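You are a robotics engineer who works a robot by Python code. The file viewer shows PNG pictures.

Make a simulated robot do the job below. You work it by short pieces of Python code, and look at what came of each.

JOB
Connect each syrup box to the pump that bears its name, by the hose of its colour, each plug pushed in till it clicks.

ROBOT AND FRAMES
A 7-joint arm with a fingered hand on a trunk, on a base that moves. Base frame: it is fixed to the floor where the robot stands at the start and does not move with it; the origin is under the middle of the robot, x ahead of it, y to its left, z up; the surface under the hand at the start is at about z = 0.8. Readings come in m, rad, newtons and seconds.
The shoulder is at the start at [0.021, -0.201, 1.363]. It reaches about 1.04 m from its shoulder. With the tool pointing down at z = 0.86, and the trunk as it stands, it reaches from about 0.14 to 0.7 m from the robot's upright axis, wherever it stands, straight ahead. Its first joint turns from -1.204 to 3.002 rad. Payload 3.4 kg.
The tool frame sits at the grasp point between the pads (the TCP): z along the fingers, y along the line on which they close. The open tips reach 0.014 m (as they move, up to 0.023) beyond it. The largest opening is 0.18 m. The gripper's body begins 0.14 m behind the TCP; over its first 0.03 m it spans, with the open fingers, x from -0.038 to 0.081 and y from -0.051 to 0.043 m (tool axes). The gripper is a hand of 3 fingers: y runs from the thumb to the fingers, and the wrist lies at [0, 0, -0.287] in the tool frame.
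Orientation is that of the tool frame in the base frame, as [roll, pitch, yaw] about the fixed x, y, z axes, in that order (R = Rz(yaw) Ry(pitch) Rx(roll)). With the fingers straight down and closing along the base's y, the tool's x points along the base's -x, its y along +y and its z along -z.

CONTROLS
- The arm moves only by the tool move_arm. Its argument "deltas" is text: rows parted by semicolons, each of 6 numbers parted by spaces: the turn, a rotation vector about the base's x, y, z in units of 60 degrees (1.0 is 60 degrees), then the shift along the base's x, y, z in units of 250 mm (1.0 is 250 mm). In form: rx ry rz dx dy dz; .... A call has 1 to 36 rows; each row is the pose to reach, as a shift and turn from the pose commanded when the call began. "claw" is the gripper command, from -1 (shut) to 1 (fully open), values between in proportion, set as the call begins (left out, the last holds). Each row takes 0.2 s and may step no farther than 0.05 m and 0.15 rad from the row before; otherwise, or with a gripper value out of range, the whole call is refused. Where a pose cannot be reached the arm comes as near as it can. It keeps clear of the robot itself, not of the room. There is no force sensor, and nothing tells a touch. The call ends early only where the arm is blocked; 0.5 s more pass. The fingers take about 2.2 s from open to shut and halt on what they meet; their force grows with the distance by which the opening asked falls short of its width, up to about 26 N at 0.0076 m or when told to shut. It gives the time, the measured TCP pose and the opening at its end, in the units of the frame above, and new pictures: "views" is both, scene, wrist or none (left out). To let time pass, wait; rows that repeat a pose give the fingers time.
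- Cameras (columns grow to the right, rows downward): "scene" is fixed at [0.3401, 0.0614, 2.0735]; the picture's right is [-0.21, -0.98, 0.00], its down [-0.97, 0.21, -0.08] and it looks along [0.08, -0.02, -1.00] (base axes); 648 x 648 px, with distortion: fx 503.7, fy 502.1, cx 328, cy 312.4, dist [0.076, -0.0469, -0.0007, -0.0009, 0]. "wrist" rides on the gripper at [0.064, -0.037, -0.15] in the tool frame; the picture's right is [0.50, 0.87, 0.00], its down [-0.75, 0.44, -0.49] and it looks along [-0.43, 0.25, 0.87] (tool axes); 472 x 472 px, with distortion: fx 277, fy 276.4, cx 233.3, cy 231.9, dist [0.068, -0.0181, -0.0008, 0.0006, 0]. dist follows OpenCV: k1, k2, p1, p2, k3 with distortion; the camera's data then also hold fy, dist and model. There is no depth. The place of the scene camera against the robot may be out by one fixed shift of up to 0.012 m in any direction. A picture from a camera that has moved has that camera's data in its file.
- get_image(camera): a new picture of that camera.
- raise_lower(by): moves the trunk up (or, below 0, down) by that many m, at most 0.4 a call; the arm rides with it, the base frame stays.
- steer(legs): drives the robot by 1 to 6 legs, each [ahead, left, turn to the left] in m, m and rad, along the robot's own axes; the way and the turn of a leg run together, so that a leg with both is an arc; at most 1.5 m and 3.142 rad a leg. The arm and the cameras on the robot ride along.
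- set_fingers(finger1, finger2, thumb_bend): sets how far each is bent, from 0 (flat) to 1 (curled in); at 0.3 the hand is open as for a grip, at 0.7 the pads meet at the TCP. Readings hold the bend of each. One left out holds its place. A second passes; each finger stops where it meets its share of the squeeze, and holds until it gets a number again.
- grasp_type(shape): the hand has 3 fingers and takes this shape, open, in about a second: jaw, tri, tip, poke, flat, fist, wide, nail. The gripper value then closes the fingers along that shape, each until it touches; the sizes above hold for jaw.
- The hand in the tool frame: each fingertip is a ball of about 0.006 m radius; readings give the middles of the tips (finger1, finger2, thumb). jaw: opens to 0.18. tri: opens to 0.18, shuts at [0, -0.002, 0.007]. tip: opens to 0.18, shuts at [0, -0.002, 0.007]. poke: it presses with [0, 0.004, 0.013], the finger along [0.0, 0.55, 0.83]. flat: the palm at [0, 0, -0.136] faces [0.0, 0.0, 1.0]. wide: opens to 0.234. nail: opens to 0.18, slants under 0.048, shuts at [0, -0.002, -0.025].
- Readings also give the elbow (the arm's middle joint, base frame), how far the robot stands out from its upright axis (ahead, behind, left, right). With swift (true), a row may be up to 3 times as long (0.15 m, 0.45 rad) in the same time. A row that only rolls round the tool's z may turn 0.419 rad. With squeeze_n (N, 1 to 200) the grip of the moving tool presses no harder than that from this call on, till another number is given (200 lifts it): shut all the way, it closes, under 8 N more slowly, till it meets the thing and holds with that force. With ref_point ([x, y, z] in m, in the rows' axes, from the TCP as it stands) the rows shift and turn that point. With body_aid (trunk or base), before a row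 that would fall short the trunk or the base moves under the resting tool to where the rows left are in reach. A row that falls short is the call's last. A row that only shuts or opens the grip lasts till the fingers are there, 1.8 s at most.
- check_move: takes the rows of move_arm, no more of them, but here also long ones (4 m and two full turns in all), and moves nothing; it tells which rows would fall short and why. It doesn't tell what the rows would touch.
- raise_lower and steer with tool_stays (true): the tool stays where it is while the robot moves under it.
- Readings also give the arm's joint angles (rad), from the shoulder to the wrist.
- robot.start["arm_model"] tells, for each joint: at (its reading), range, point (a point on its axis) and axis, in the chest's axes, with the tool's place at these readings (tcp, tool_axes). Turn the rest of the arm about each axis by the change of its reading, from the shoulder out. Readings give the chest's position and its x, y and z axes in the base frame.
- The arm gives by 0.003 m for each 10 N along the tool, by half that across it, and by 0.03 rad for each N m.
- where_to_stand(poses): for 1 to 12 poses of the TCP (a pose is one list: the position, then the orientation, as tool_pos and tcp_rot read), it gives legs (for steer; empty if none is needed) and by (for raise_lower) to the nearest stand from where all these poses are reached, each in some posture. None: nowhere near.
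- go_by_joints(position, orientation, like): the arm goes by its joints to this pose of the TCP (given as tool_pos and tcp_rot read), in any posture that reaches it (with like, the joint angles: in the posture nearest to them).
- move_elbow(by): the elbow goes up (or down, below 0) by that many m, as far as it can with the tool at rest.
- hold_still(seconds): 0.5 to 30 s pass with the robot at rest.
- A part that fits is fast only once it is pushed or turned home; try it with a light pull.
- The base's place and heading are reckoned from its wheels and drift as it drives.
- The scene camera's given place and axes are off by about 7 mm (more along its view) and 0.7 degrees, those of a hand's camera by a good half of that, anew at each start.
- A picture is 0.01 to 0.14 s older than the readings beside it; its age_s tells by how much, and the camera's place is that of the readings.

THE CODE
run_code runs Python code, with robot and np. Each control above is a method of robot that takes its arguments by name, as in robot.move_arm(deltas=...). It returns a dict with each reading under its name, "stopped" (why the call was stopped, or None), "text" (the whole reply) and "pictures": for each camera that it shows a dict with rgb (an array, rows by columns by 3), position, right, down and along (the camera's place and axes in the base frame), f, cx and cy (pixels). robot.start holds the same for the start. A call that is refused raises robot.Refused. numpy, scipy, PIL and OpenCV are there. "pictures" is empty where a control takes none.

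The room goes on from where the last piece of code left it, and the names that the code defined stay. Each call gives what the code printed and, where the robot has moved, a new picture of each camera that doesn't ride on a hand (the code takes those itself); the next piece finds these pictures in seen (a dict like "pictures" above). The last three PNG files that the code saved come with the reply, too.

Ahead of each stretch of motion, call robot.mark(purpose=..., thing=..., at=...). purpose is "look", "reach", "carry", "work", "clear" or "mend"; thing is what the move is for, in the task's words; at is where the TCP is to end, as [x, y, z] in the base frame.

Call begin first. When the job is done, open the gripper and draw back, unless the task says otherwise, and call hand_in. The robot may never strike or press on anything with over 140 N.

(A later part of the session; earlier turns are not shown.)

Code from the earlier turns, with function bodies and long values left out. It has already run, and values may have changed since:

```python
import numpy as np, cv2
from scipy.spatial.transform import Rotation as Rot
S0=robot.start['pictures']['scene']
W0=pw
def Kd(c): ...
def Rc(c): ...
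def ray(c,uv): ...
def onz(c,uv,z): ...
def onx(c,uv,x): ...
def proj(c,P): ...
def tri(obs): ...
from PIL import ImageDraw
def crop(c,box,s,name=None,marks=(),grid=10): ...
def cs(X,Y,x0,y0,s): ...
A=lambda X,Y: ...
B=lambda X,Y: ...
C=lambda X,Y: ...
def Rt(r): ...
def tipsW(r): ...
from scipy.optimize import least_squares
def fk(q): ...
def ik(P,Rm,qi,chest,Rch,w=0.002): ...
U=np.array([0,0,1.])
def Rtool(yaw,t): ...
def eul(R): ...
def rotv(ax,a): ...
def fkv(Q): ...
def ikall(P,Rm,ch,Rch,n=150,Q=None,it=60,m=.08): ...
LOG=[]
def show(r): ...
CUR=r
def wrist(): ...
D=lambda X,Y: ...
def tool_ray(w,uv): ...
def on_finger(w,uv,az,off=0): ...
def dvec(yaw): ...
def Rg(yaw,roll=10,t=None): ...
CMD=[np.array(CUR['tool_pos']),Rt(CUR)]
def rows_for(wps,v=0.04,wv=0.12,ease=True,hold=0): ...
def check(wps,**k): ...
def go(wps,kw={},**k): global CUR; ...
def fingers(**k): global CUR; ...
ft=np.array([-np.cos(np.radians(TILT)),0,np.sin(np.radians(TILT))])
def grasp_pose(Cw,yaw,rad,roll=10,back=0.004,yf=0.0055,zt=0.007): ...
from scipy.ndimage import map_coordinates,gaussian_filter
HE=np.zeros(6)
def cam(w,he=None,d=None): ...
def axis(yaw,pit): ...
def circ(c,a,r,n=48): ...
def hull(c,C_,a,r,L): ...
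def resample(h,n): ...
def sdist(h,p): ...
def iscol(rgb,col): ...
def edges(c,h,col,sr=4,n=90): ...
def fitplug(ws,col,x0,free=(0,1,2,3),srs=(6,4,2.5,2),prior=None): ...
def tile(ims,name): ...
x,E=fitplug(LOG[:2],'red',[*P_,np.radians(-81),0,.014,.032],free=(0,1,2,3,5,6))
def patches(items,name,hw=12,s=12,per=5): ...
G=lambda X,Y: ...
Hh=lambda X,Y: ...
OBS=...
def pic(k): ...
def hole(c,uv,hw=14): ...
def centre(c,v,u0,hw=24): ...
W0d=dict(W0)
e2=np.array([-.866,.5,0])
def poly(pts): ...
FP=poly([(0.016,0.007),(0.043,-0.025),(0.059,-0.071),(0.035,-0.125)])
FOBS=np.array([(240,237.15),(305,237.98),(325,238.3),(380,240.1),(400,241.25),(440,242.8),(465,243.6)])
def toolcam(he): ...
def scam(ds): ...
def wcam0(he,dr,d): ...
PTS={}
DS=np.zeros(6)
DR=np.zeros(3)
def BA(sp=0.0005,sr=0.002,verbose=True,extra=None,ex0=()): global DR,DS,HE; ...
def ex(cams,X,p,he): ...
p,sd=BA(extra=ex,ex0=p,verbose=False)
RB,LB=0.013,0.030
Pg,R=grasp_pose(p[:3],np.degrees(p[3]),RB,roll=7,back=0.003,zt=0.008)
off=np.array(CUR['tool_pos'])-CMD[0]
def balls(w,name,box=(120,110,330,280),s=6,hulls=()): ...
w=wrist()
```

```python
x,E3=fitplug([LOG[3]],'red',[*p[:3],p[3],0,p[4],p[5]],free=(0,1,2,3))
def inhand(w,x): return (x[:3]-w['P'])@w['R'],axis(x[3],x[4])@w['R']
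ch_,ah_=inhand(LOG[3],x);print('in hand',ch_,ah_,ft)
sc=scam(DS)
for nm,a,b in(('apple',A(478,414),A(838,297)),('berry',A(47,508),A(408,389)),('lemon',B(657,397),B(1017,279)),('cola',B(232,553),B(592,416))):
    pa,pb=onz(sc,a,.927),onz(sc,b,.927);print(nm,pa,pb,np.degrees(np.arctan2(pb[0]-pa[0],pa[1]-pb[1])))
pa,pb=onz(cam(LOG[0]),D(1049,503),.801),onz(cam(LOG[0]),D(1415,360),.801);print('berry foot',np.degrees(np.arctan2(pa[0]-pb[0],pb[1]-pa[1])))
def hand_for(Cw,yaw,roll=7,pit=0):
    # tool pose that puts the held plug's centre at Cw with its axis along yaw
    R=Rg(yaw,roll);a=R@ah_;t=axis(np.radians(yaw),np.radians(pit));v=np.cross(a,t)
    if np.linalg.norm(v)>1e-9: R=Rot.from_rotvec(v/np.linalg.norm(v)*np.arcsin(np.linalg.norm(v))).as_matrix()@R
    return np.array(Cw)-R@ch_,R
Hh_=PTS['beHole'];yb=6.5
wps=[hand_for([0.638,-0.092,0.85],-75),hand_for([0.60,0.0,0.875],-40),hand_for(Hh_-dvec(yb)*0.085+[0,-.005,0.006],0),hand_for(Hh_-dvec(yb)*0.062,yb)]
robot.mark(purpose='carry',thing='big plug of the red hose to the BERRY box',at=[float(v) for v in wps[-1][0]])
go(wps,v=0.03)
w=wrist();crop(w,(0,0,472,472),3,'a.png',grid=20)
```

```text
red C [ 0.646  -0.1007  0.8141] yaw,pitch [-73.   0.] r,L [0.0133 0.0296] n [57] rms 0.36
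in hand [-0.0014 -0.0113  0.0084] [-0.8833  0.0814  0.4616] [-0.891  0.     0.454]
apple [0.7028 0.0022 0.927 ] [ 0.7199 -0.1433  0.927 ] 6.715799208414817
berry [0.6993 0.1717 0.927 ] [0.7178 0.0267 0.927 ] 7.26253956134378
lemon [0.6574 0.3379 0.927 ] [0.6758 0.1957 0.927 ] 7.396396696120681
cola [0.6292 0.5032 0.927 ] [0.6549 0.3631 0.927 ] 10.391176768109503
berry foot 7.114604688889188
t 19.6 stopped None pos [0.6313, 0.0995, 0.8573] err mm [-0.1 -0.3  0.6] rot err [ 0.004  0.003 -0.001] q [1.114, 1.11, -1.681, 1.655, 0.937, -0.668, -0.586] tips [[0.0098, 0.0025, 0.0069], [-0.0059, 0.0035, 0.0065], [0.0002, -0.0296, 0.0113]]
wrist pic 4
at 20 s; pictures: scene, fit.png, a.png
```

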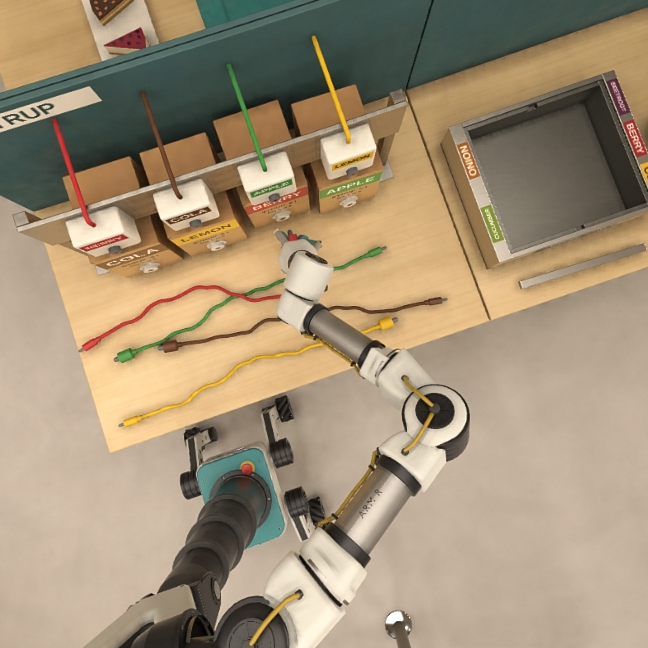

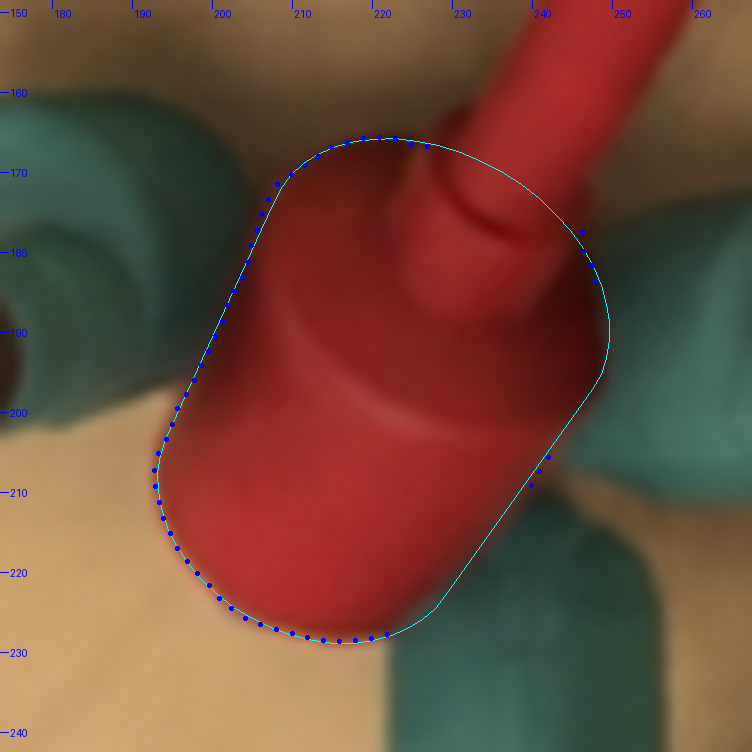

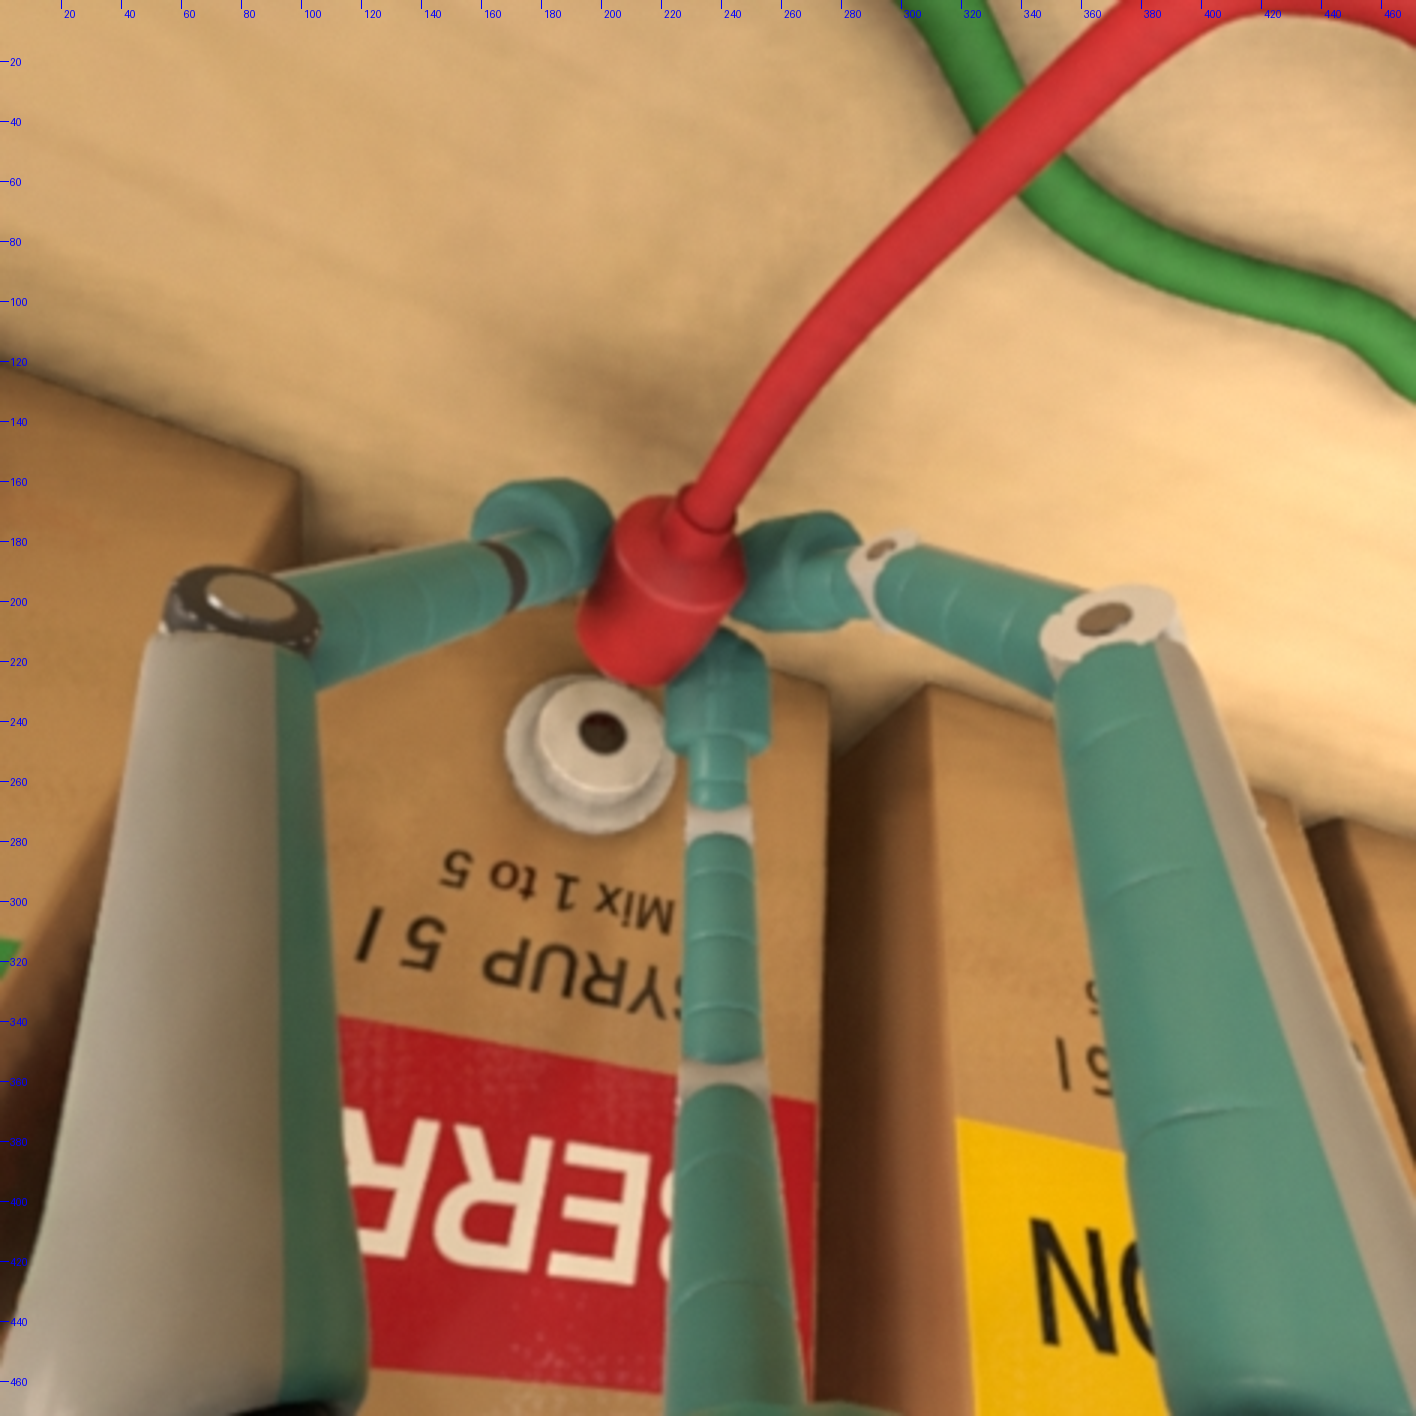

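```python
OBS['apHole'][3]=hole(LOG[3],(314.5,266),18)[0]
h=hole(LOG[4],D(603,732));print(h);OBS['beHole'][4]=h[0];OBS['apBL'][4]=D(299,471)
OBS['beBL']={'S':A(92,588),4:D(828,688)}
OBS['beLabLB']={'S':A(47,508),4:D(816,1104)}
OBS['leLabRB']={'S':B(1017,279),4:D(955,1117)}
OBS['leBR']={'S':B(1066,344),4:D(930,684)}
E2=edges(cam(LOG[2]),hull(cam(LOG[2]),p[:3],axis(p[3],0),p[4],p[5]),'red',3)
E=[E[0],E[1],E2]
def ex(cams,X,p,he):
    r=[sdist(hull(cams[k],p[:3],axis(p[3],0),p[4],p[5]),e)/1.5 for k,e in zip((0,1,2),E)]
    zt=p[2]-p[4]
    r.append(np.array([X[n][2]-zt for n in('apBL','apBR','beBR','beBL','leBR')]+[X['apHole'][2]-X['beHole'][2]])/.001)
    r.append((proj(cams['S'],p[:3])-A(750,582))/.5)
    return np.concatenate(r)
p,sd=BA(extra=ex,ex0=p);print(p,sd,np.degrees(p[3]))
x3,_=fitplug([LOG[3]],'red',[*p[:3],np.radians(-73),0,p[4],p[5]],free=(0,1,2,3))
def inhand(w,x):
    d=w.get('d',np.zeros(6));P=w['P']+d[:3];R=Rot.from_rotvec(d[3:]).as_matrix()@w['R']
    return (x[:3]-P)@R,axis(x[3],x[4])@R
ch_,ah_=inhand(LOG[3],x3);print(ch_,ah_)
def held0(w,r,L):
    c=w['P']+w['R']@ch_;a=w['R']@ah_;return [*c,np.arctan2(a[1],a[0]),np.arcsin(a[2]),r,L]
x4,_=fitplug([LOG[4]],'red',held0(LOG[4],p[4],p[5]),free=(0,1,2,3,4),srs=(3,2,2));print(inhand(LOG[4],x4))
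x4,_=fitplug([LOG[4]],'red',held0(LOG[4],p[4],p[5]),free=(0,1,2,3),srs=(3,2,2));print(inhand(LOG[4],x4))
```

```text
((200.45269775390625, 243.7680435180664), array([13.8835, 16.4941]), 116.3304672241211)
cost 34.9 nres 427 npar 114 
HE [-0.0028 -0.0026 -0.0047  0.0033  0.0047  0.003 ] sd [0.0013 0.0009 0.0028 0.0024 0.0026 0.0027] 
DS [ 0.0033  0.0002 -0.0017 -0.0048 -0.0002  0.0096] DR [ 0.0026 -0.001   0.0053]
S rms 0.44  [('beBR', array([-0.5,  1.5]))]
W rms 0.26  []
0 rms 0.42 [ 0.0003  0.0005  0.0002  0.0017 -0.0014 -0.0001] [('onionA', array([-0.4, -1.3]))]
1 rms 0.16 [-0.0005 -0.0003  0.      0.0001  0.0004  0.    ] []
2 rms 0.19 [-0.0003 -0.0007 -0.0003  0.0001 -0.     -0.0001] []
3 rms 0.14 [ 0.0004  0.0007 -0.0001 -0.0003  0.0002  0.0003] []
4 rms 0.16 [ 0.     -0.0002  0.0003 -0.001  -0.0007  0.0001] []
apBL [0.7026 0.0054 0.8013] [1.2 0.6 3.4]
beBR [0.7197 0.0281 0.8008] [1.5 0.7 3.5]
apBR [ 0.7186 -0.1411  0.8015] [1.1 1.2 3.4]
apLabRB [ 0.7176 -0.1411  0.9276] [1.1 1.3 3.2]
apLabRT [ 0.7182 -0.1411  0.982 ] [1.4 1.4 3.2]
apLabLB [0.7009 0.0048 0.9278] [1.2 0.7 3.1]
apHole [ 0.6973 -0.0695  0.8499] [1.  0.9 3.2]
beHole [0.6952 0.0995 0.8498] [1.2 0.6 3.3]
onionA [ 0.6901 -0.3819  0.8944] [1.4 1.9 3.6]
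onionB [ 0.7781 -0.3692  0.8957] [1.5 1.9 3.5]
tubFar [ 0.8187 -0.3362  0.896 ] [1.9 1.9 3.7]
lemLabBL [ 0.7041 -0.0246  1.0819] [1.3 1.1 3. ]
lemLabBR [ 0.7149 -0.1085  1.0821] [1.3 1.3 3. ]
lemLabTR [ 0.7157 -0.1088  1.113 ] [1.3 1.5 3. ]
lemLabTL [ 0.7049 -0.0245  1.1128] [1.4 1.2 2.9]
beBL [0.6985 0.1742 0.8013] [1.7 1.3 3.5]
beLabLB [0.6974 0.1734 0.9276] [1.7 1.3 3.2]
leLabRB [0.6746 0.1968 0.9277] [1.7 1.5 3.2]
leBR [0.6772 0.1988 0.8011] [1.6 1.4 3.5]
[ 0.6427 -0.0988  0.8146 -1.3508  0.0134  0.0299] [0.0006 0.0009 0.0034 0.0113 0.0001 0.0005] -77.39384714571521
red C [ 0.6446 -0.0982  0.815 ] yaw,pitch [-72.8   0. ] r,L [0.0134 0.0299] n [57] rms 0.35
[-0.0001 -0.0125  0.0064] [-0.8827  0.085   0.4621]
red C [0.6315 0.0856 0.8534] yaw,pitch [ 8.1 -3.8] r,L [0.0134 0.0299] n [49] rms 0.47
(array([ 0.0014, -0.0141,  0.002 ]), array([-0.8481,  0.1019,  0.52  ]))
red C [0.6328 0.0862 0.8521] yaw,pitch [ 7.4 -0.1] r,L [0.0134 0.0299] n [50] rms 0.46
(array([ 0.0008, -0.0138,  0.0038]), array([-0.8807,  0.0978,  0.4635]))
at 20 s; pictures: fit.png
```

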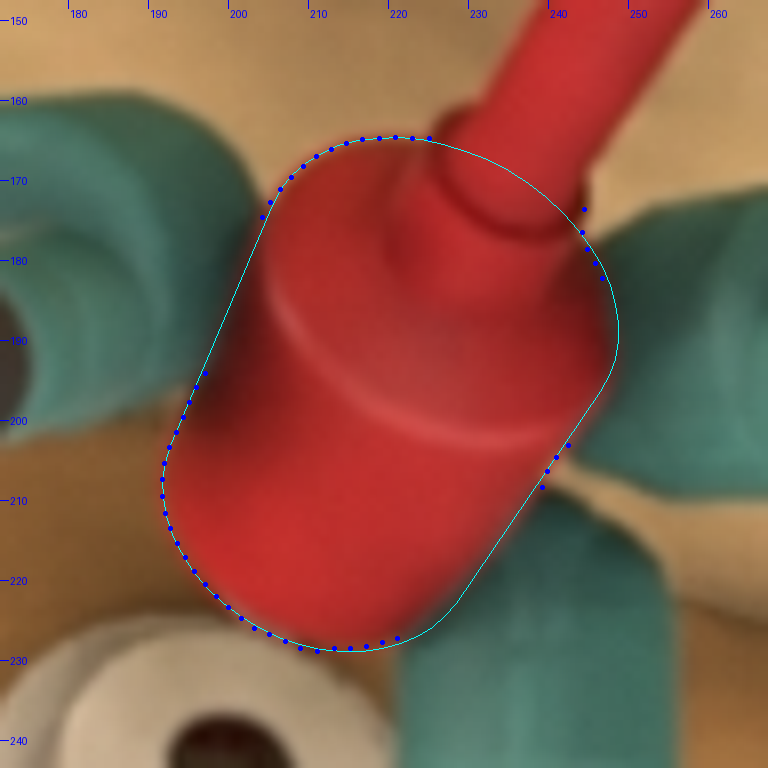

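```python
a=axis(p[3],0);c0=cam(LOG[0])
def along_axis(c,uv,C_,a):
    o,v=ray(c,uv);s=np.linalg.lstsq(np.c_[a,-v],o-C_,rcond=None)[0];return s[0],np.linalg.norm(C_+a*s[0]-o-v*s[1])
print('ball centre',along_axis(c0,(225.7,168.4),p[:3],a),'tip',along_axis(c0,(222.3,170.5),p[:3],a),'scene tip',along_axis(scam(DS),A(817,555),p[:3],a))
print('box yaw',np.degrees(np.arctan2(*(np.array([1,-1])*(PTS['beBR']-PTS['beBL'])[:2]))))
ch_=np.array([0.0004,-0.0132,0.005]);ah_=np.array([-0.882,0.092,0.463]);ah_/=np.linalg.norm(ah_)
yb=7.6;Hh_=PTS['beHole']
def gom(wps,**k):
    off=np.array(CUR['tool_pos'])-CMD[0];dR=Rt(CUR)@CMD[1].T
    return go([(P-off,R) for P,R in wps],**k)
wps=[hand_for(Hh_-dvec(yb)*0.040,yb),hand_for(Hh_-dvec(yb)*0.0255,yb)]
print(wps[-1][0])
robot.mark(purpose='work',thing='big plug of the red hose into the BERRY box',at=[float(v) for v in hand_for(Hh_-dvec(yb)*0.015,yb)[0]])
gom(wps,v=0.008)
w=wrist()
x=np.array(held0(w,p[4],p[5]))
balls(w,'a.png',box=(130,130,310,310),s=7,hulls=[hull(cam(w),x[:3],axis(x[3],x[4]),x[5],x[6]),proj(cam(w),circ(Hh_,dvec(yb),.0062))])
```

```text
ball centre (np.float64(0.025655979174068633), np.float64(0.0005716420260168623)) tip (np.float64(0.0329134418625952), np.float64(0.0007789353315469963)) scene tip (np.float64(0.031276042532883894), np.float64(0.0013443533210219197))
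box yaw 8.261731032354904
[0.6675 0.1086 0.856 ]
t 21.3 stopped None pos [0.6668, 0.1091, 0.8568] err mm [-0.7  0.2  1.3] rot err [ 0.003  0.005 -0.002] q [1.14, 1.021, -1.672, 1.527, 1.031, -0.672, -0.681] tips [[0.0104, 0.0021, 0.0072], [-0.0054, 0.0043, 0.0073], [0.0002, -0.0296, 0.0113]]
wrist pic 5
at 21 s; pictures: scene, a.png
```

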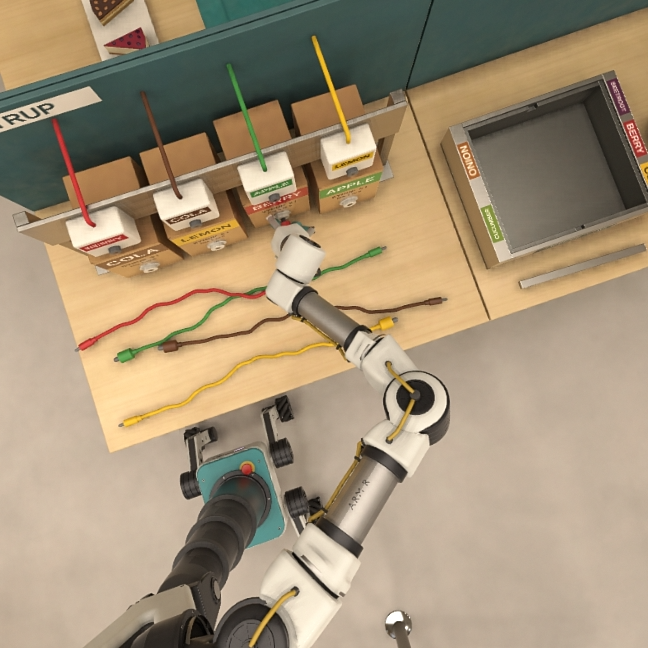

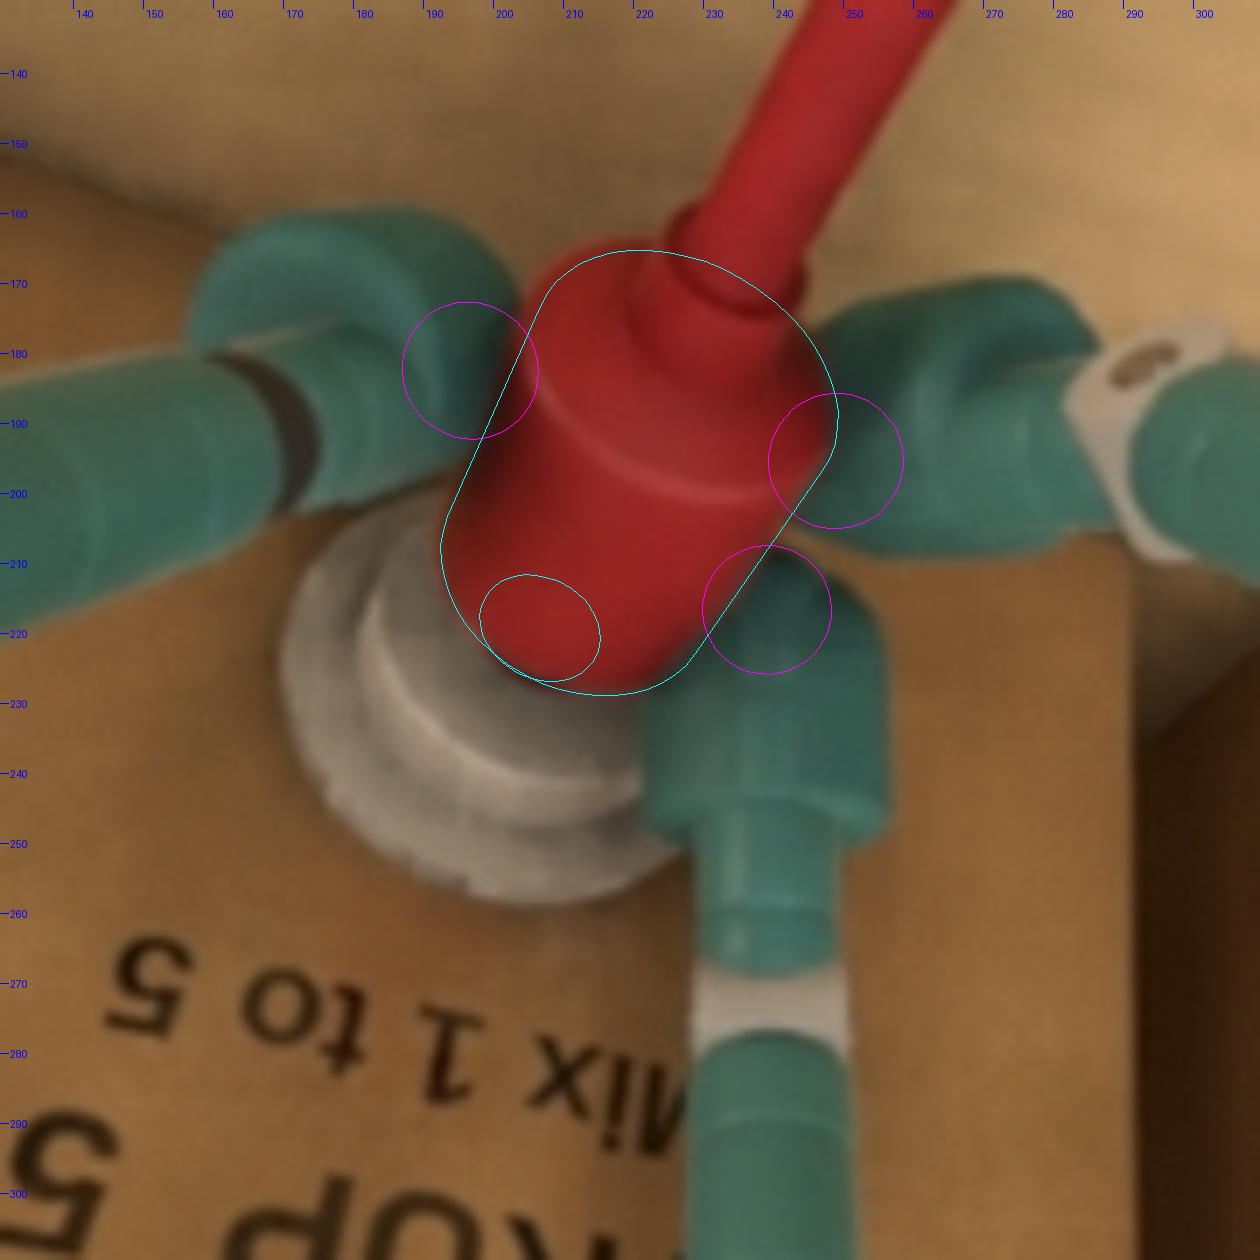

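```python
def look(nm='a.png',Hh=None,yaw=None,rh=.0062,r=None,L=None):
    w=wrist();x=np.array(held0(w,r or p[4],L or p[5]));hs=[hull(cam(w),x[:3],axis(x[3],x[4]),x[5],x[6])]
    if Hh is not None: hs+=[proj(cam(w),circ(Hh,dvec(yaw),rh)),proj(cam(w),circ(Hh,dvec(yaw),.0155 if rh>.005 else .012))]
    balls(w,nm,box=(130,130,310,310),s=6,hulls=hs)
    if Hh is not None:
        d=x[:3]-Hh;print('nominal plug centre from hole: fwd,left,up mm',(np.array([d@dvec(yaw),d@dvec(yaw+90),d[2]])*1e3).round(1))
    return w
go([(CMD[0]+dvec(yb)*0.005+[0,0,-0.001],CMD[1])],v=0.003,ease=False)
w=look(Hh=Hh_,yaw=yb)
```

```text
t 21.9 stopped None pos [0.6695, 0.1091, 0.8556] err mm [-3.  -0.5  1.1] rot err [ 0.003  0.006 -0.005] q [1.141, 1.009, -1.672, 1.508, 1.044, -0.672, -0.691] tips [[0.011, 0.0011, 0.0071], [-0.0043, 0.0037, 0.0057], [0.0002, -0.0296, 0.0113]]
wrist pic 6
nominal plug centre from hole: fwd,left,up mm [-23.5   0.3  -0.5]
at 22 s; pictures: scene, a.png
```

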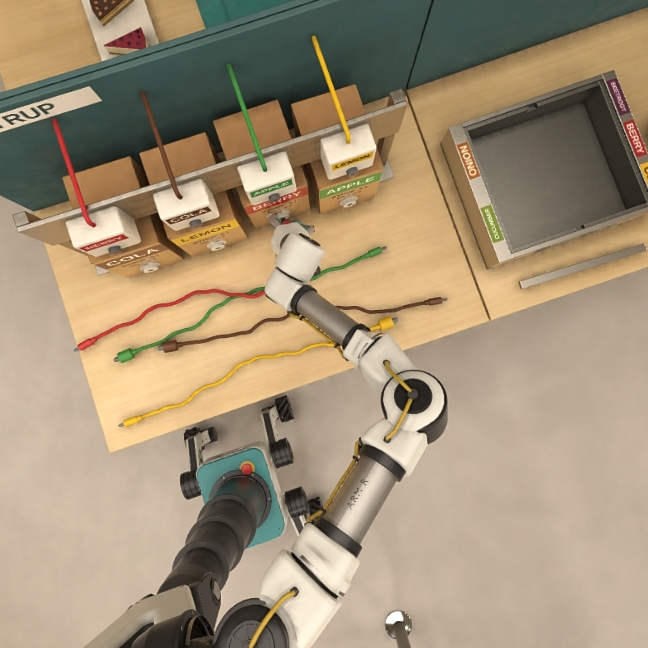

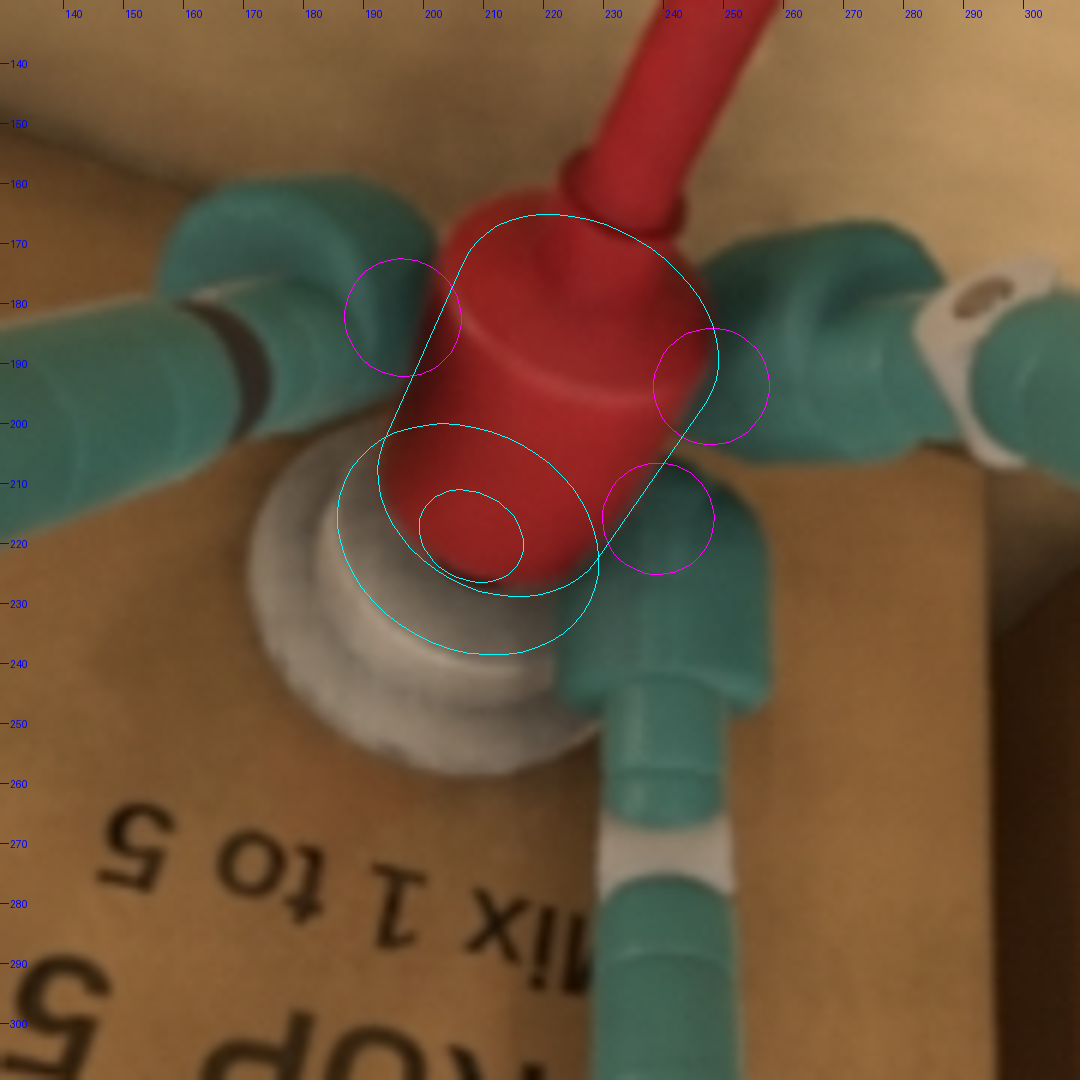

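```python
def rel(P,Hh,yaw): d=P-Hh;return (np.array([d@dvec(yaw),d@dvec(yaw+90),d[2]])*1e3).round(1)
for k in(4,5,6):
    x,_=fitplug([LOG[k]],'red',held0(LOG[k],p[4],p[5]),free=(0,1,2,3,4),srs=(5,3,2))
    print(k,'centre',rel(x[:3],Hh_,yb),'ball',rel(x[:3]+axis(x[3],x[4])*.0257,Hh_,yb))
def enh(c,box,s,g=1.0):
    c=dict(c);a=c['rgb'][box[1]:box[3],box[0]:box[2]].astype(float);hi=np.percentile(a,99.5);c['rgb']=(np.clip(c['rgb']/hi,0,1)**g*255).astype(np.uint8);return crop(c,box,s)
tile([enh(LOG[k],(165,150,260,275),7,.8) for k in(4,5,6)],'a.png')
crop(seen['scene'],(255,195,320,260),14,'b.png')
```

```text
red C [0.6314 0.0856 0.8534] yaw,pitch [ 8.1 -3.8] r,L [0.0134 0.0299] n [49] rms 0.47
4 centre [-65.   -5.3   3.6] ball [-39.3  -5.1   1.9]
red C [0.6665 0.0953 0.8525] yaw,pitch [ 9.9 -2.8] r,L [0.0134 0.0299] n [47] rms 0.5
5 centre [-28.9  -0.4   2.7] ball [-3.3  0.6  1.4]
red C [0.6682 0.0949 0.8508] yaw,pitch [12.1  0.2] r,L [0.0134 0.0299] n [48] rms 0.43
6 centre [-27.3  -1.    1. ] ball [-1.7  1.   1. ]
at 22 s; pictures: fit.png, a.png, b.png
```

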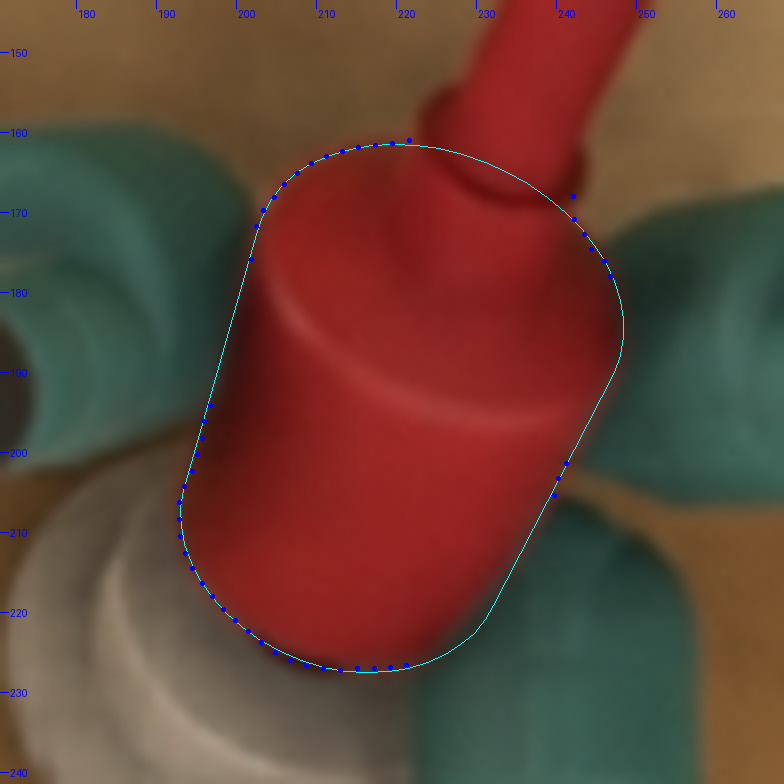

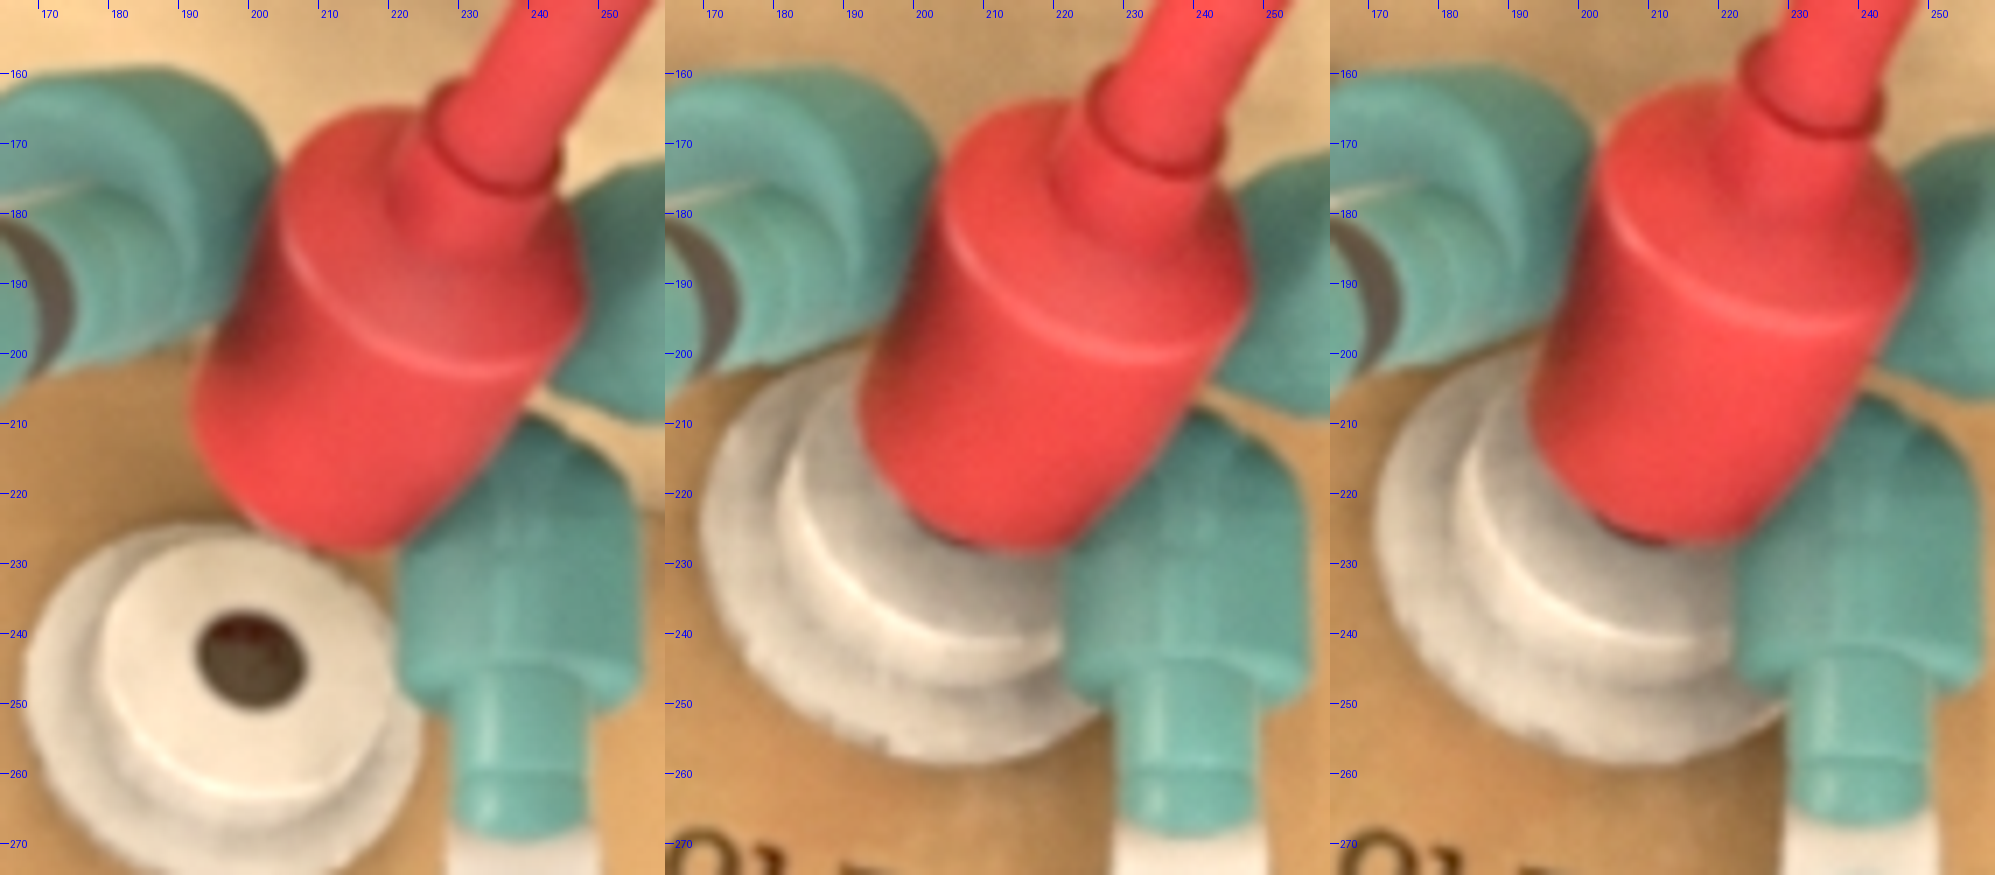

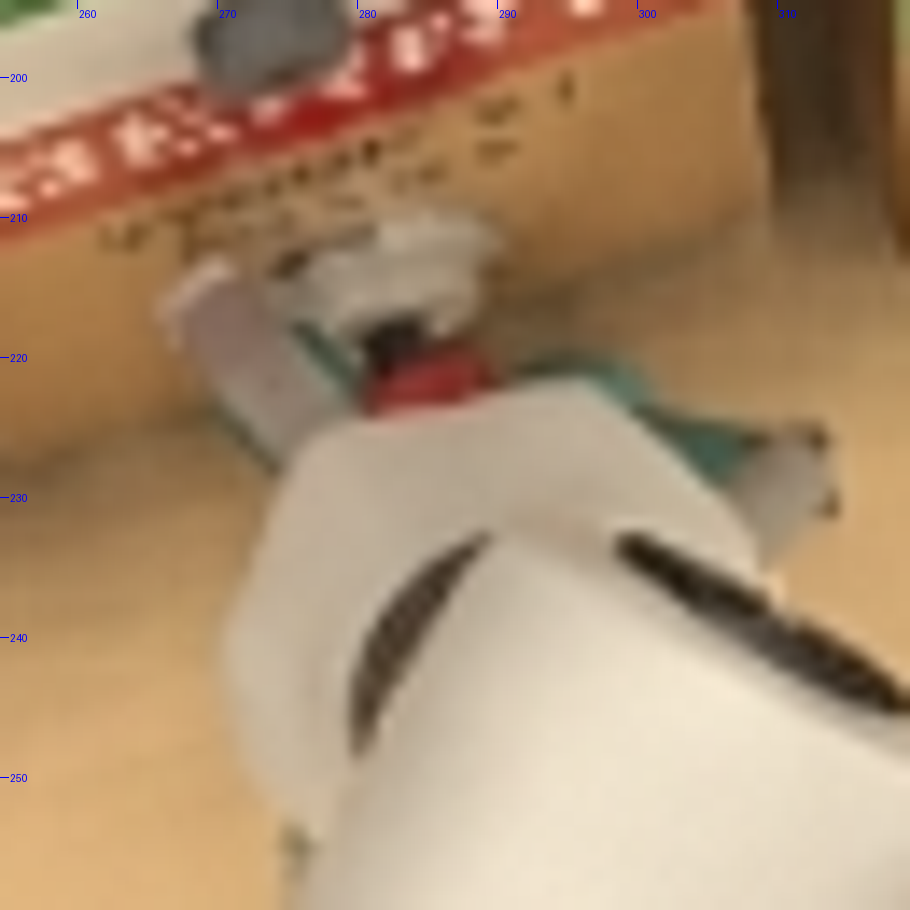

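```python
def arc(c,C_,a,s,r,span=65,n=24):
    o=C_+a*s;v=c['position']-o;e1=v-(v@a)*a;e1/=np.linalg.norm(e1);e2_=np.cross(a,e1);t=np.radians(np.linspace(-span,span,n))
    return proj(c,o+r*(np.cos(t)[:,None]*e1+np.sin(t)[:,None]*e2_))
def ridge(c,uv,sign,sr=3):
    g=c['rgb'].astype(float).sum(2);g=gaussian_filter(g,.7)-gaussian_filter(g,2.2)
    tg=np.gradient(uv,axis=0);nr=np.c_[tg[:,1],-tg[:,0]];nr/=np.linalg.norm(nr,axis=1)[:,None];t=np.arange(-sr,sr+.01,.1);out=[]
    for p_,n_ in zip(uv,nr):
        q=p_+t[:,None]*n_;pr=sign*map_coordinates(g,[q[:,1],q[:,0]],order=3);i=pr.argmax()
        if 0<i<len(t)-1 and pr[i]>1.5: out.append(q[i])
    return np.array(out).reshape(-1,2)
def cdist(cv,pts):
    if not len(pts): return np.zeros(0)
    a=cv[:-1];e=np.diff(cv,axis=0);n=np.c_[e[:,1],-e[:,0]];n/=np.linalg.norm(n,axis=1)[:,None]
    i=np.linalg.norm(pts[:,None]-(a+e/2)[None],axis=2).argmin(1);return ((pts-a[i])*n[i]).sum(1)
# calibrate the two rings on the views where the plug lay still
a=axis(p[3],0);g=np.array([-.015,.0128,-.025,.005])
for sr in(5,3,2):
    dat=[(cam(LOG[k]),ridge(cam(LOG[k]),arc(cam(LOG[k]),p[:3],a,*g[:2]),1,sr),ridge(cam(LOG[k]),arc(cam(LOG[k]),p[:3],a,*g[2:]),-1,sr)) for k in(1,2)]
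    s=least_squares(lambda g:np.concatenate([np.r_[cdist(arc(c,p[:3],a,*g[:2],85,60),r1),cdist(arc(c,p[:3],a,*g[2:],85,60),r2)] for c,r1,r2 in dat]),g,x_scale=.001,loss='soft_l1',f_scale=.3);g=s.x
print(g,np.sqrt(np.mean(s.fun**2)),[(len(d[1]),len(d[2])) for d in dat])
GB=np.r_[p[4],p[5],g]
def fit5(w,col,x0,Gm,free=(0,1,2,3,4),srs=(5,3,2),prior=None,quiet=False):
    c=cam(w);x=np.array(x0[:5],float);free=list(free)
    for sr in srs:
        a=axis(x[3],x[4]);e=edges(c,hull(c,x[:3],a,*Gm[:2]),col,sr);r1=ridge(c,arc(c,x[:3],a,*Gm[2:4]),1,sr);r2=ridge(c,arc(c,x[:3],a,*Gm[4:6],n=16),-1,sr)
        if len(e):
            hs=hull(c,x[:3]+a*(Gm[4]-Gm[1]/2-.01)/2,a,Gm[5]+.0012,-Gm[4]-Gm[1]/2+.01);e=e[sdist(hs,e)>0]
        def res(y):
            z=x.copy();z[free]=y;a=axis(z[3],z[4])
            r=np.r_[sdist(hull(c,z[:3],a,*Gm[:2]),e),cdist(arc(c,z[:3],a,*Gm[2:4],85,60),r1)*.7,cdist(arc(c,z[:3],a,*Gm[4:6],85,60),r2)]
            return r if prior is None else np.r_[r,prior(z)]
        s=least_squares(res,x[free],loss='soft_l1',f_scale=.4,x_scale=np.array([.001,.001,.001,.03,.03])[free]);x[free]=s.x
    a=axis(x[3],x[4]);h=hull(c,x[:3],a,*Gm[:2]);m=h.mean(0).astype(int);hw=45;sc=7;bx=(int(m[0]-hw),int(m[1]-hw),int(m[0]+hw),int(m[1]+hw))
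    im=crop(c,bx,sc);d=ImageDraw.Draw(im);T=lambda p:((p[0]-bx[0]+.5)*sc,(p[1]-bx[1]+.5)*sc)
    for cv in(np.r_[h,h[:1]],arc(c,x[:3],a,*Gm[2:4],85),arc(c,x[:3],a,*Gm[4:6],85)): d.line([T(q) for q in cv],fill=(0,255,255))
    for q in np.r_[e,r1,r2]: X,Y=T(q);d.ellipse((X-1.5,Y-1.5,X+1.5,Y+1.5),fill=(0,0,255))
    if not quiet: print('C',x[:3],'yaw,pitch',np.degrees(x[3:5]).round(1),'n',len(e),len(r1),len(r2),'rms',np.sqrt(np.mean(s.fun**2)).round(2),'in hand',*inhand(w,x))
    return x,im
ims=[]
for k in(2,3,4,5,6):
    x0=[*p[:3],p[3],0] if k==2 else held0(LOG[k],p[4],p[5])
    x,im=fit5(LOG[k],'red',x0,GB,srs=(7,5,3,2));ims.append(im)
    if k>3: print(k,'centre',rel(x[:3],Hh_,yb),'ball',rel(x[:3]+axis(x[3],x[4])*.0257,Hh_,yb))
tile(ims[2:],'a.png')
```

```text
[-0.0167  0.0149 -0.0129 -0.0137] 0.7496746203636468 [(17, 18), (19, 18)]
C [ 0.6422 -0.0977  0.8153] yaw,pitch [-77.1   0.1] n 64 20 13 rms 0.5 in hand [-0.0009 -0.0163  0.0074] [-0.8912  0.0107  0.4536]
C [ 0.6443 -0.0975  0.8156] yaw,pitch [-73.1  -0.6] n 44 19 11 rms 0.52 in hand [ 0.0003 -0.0127  0.0055] [-0.8786  0.0784  0.471 ]
C [0.6332 0.0863 0.8516] yaw,pitch [7.3 0.3] n 35 22 9 rms 0.52 in hand [ 0.0006 -0.0137  0.0044] [-0.8846  0.0962  0.4563]
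4 centre [-63.2  -4.9   1.8] ball [-37.5  -5.1   2. ]
C [0.6687 0.0961 0.8504] yaw,pitch [8.9 2.1] n 36 22 12 rms 0.56 in hand [ 0.0008 -0.0138  0.0049] [-0.8957  0.1211  0.4279]
5 centre [-26.6   0.1   0.6] ball [-1.   0.7  1.5]
C [0.6684 0.0952 0.8502] yaw,pitch [11.2  4.1] n 36 23 12 rms 0.48 in hand [ 0.003  -0.0145  0.0025] [-0.9023  0.1676  0.3972]
6 centre [-27.1  -0.8   0.4] ball [-1.5  0.9  2.2]
at 22 s; pictures: a.png
```

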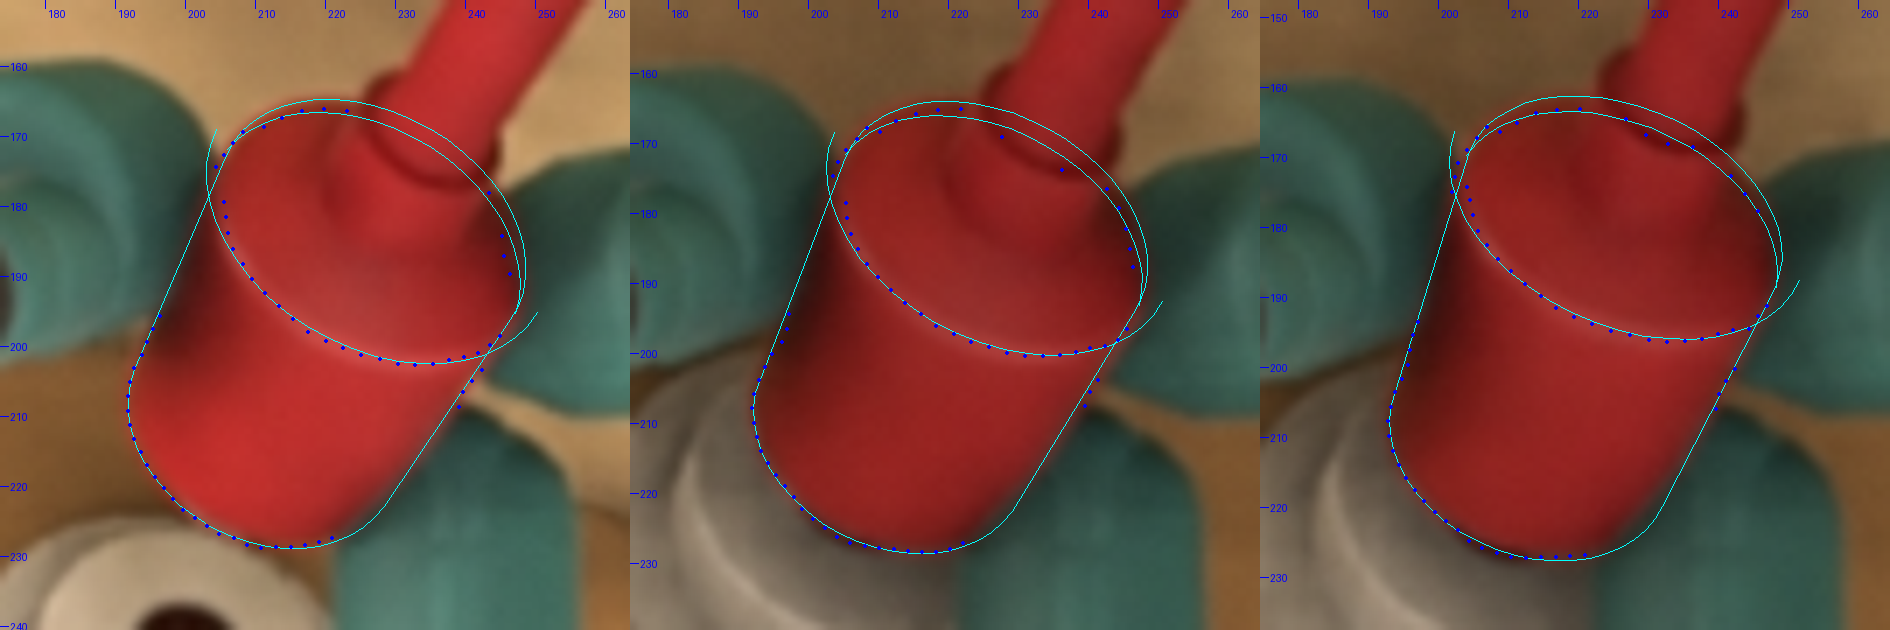

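```python
a=axis(p[3],0);c2=cam(LOG[2])
for s_ in(-.019,-.021,-.023,-.025,-.027): print(s_,arc(c2,p[:3],a,s_,.0055,60,3).round(1).tolist())
g=np.array([-.0148,.013,-.022,.0055])
best_=min(np.arange(-.028,-.018,.0005),key=lambda s_:np.linalg.norm(arc(c2,p[:3],a,s_,.0055,60,21)-[231,174.5],axis=1).min());g[2]=best_;print(best_)
for sr in(2.5,2):
    dat=[(cam(LOG[k]),ridge(cam(LOG[k]),arc(cam(LOG[k]),p[:3],a,*g[:2],55),1,sr),ridge(cam(LOG[k]),arc(cam(LOG[k]),p[:3],a,*g[2:]),-1,sr)) for k in(1,2)]
    s=least_squares(lambda g:np.concatenate([np.r_[cdist(arc(c,p[:3],a,*g[:2],85,60),r1),cdist(arc(c,p[:3],a,*g[2:],85,60),r2)] for c,r1,r2 in dat]+[[(g[1]-.0128)/.00005,(g[3]-.0052)/.0003]]),g,x_scale=.001,loss='linear');g=s.x
print(g,np.sqrt(np.mean(s.fun**2)),[(len(d[1]),len(d[2])) for d in dat])
GB=np.r_[p[4],p[5],g]
ims=[];xp=None
for k in(2,3,4,5,6):
    x0=[*p[:3],p[3],0] if k==2 else held0(LOG[k],p[4],p[5])
    if k==6: x0=[0.6684,0.0952,0.8495,np.radians(11.2),np.radians(7)]
    x,im=fit5(LOG[k],'red',x0,GB,srs=(4,3,2,2));ims.append(im)
    if k>3: print(k,'centre',rel(x[:3],Hh_,yb),'ball',rel(x[:3]+axis(x[3],x[4])*.0257,Hh_,yb))
tile([ims[0]]+ims[3:],'a.png')
```

```text
-0.019 [[232.0, 186.0], [223.2, 183.8], [218.4, 176.0]]
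-0.021 [[233.5, 183.9], [224.7, 181.7], [219.8, 173.9]]
-0.023 [[235.1, 181.8], [226.2, 179.6], [221.2, 171.6]]
-0.025 [[236.7, 179.7], [227.8, 177.4], [222.7, 169.4]]
-0.027 [[238.3, 177.5], [229.4, 175.1], [224.2, 167.1]]
-0.028
[-0.0144  0.0128 -0.0276  0.0051] 0.26155369587660343 [(20, 24), (21, 24)]
C [ 0.6425 -0.0984  0.8149] yaw,pitch [-77.4  -0.1] n 78 17 16 rms 0.31 in hand [-0.0013 -0.0162  0.008 ] [-0.8903  0.0068  0.4552]
C [ 0.6444 -0.0978  0.8154] yaw,pitch [-72.7  -1.2] n 56 22 16 rms 0.3 in hand [ 0.0001 -0.0126  0.0059] [-0.873   0.0835  0.4805]
C [0.6331 0.0862 0.8519] yaw,pitch [ 7.3 -1.1] n 46 24 16 rms 0.28 in hand [ 0.0006 -0.0138  0.0042] [-0.8731  0.094   0.4784]
4 centre [-63.3  -5.    2. ] ball [-37.6  -5.1   1.5]
C [0.6683 0.096  0.8508] yaw,pitch [8.8 0.8] n 47 24 16 rms 0.35 in hand [ 0.001  -0.0138  0.0043] [-0.8862  0.1173  0.4482]
5 centre [-27.    0.1   0.9] ball [-1.4  0.6  1.3]
C [0.6695 0.0954 0.8495] yaw,pitch [11.   3.6] n 48 24 16 rms 0.37 in hand [ 0.0024 -0.0143  0.0037] [-0.8998  0.1639  0.4044]
6 centre [-26.   -0.6  -0.4] ball [-0.4  0.9  1.3]
at 22 s; pictures: a.png
```

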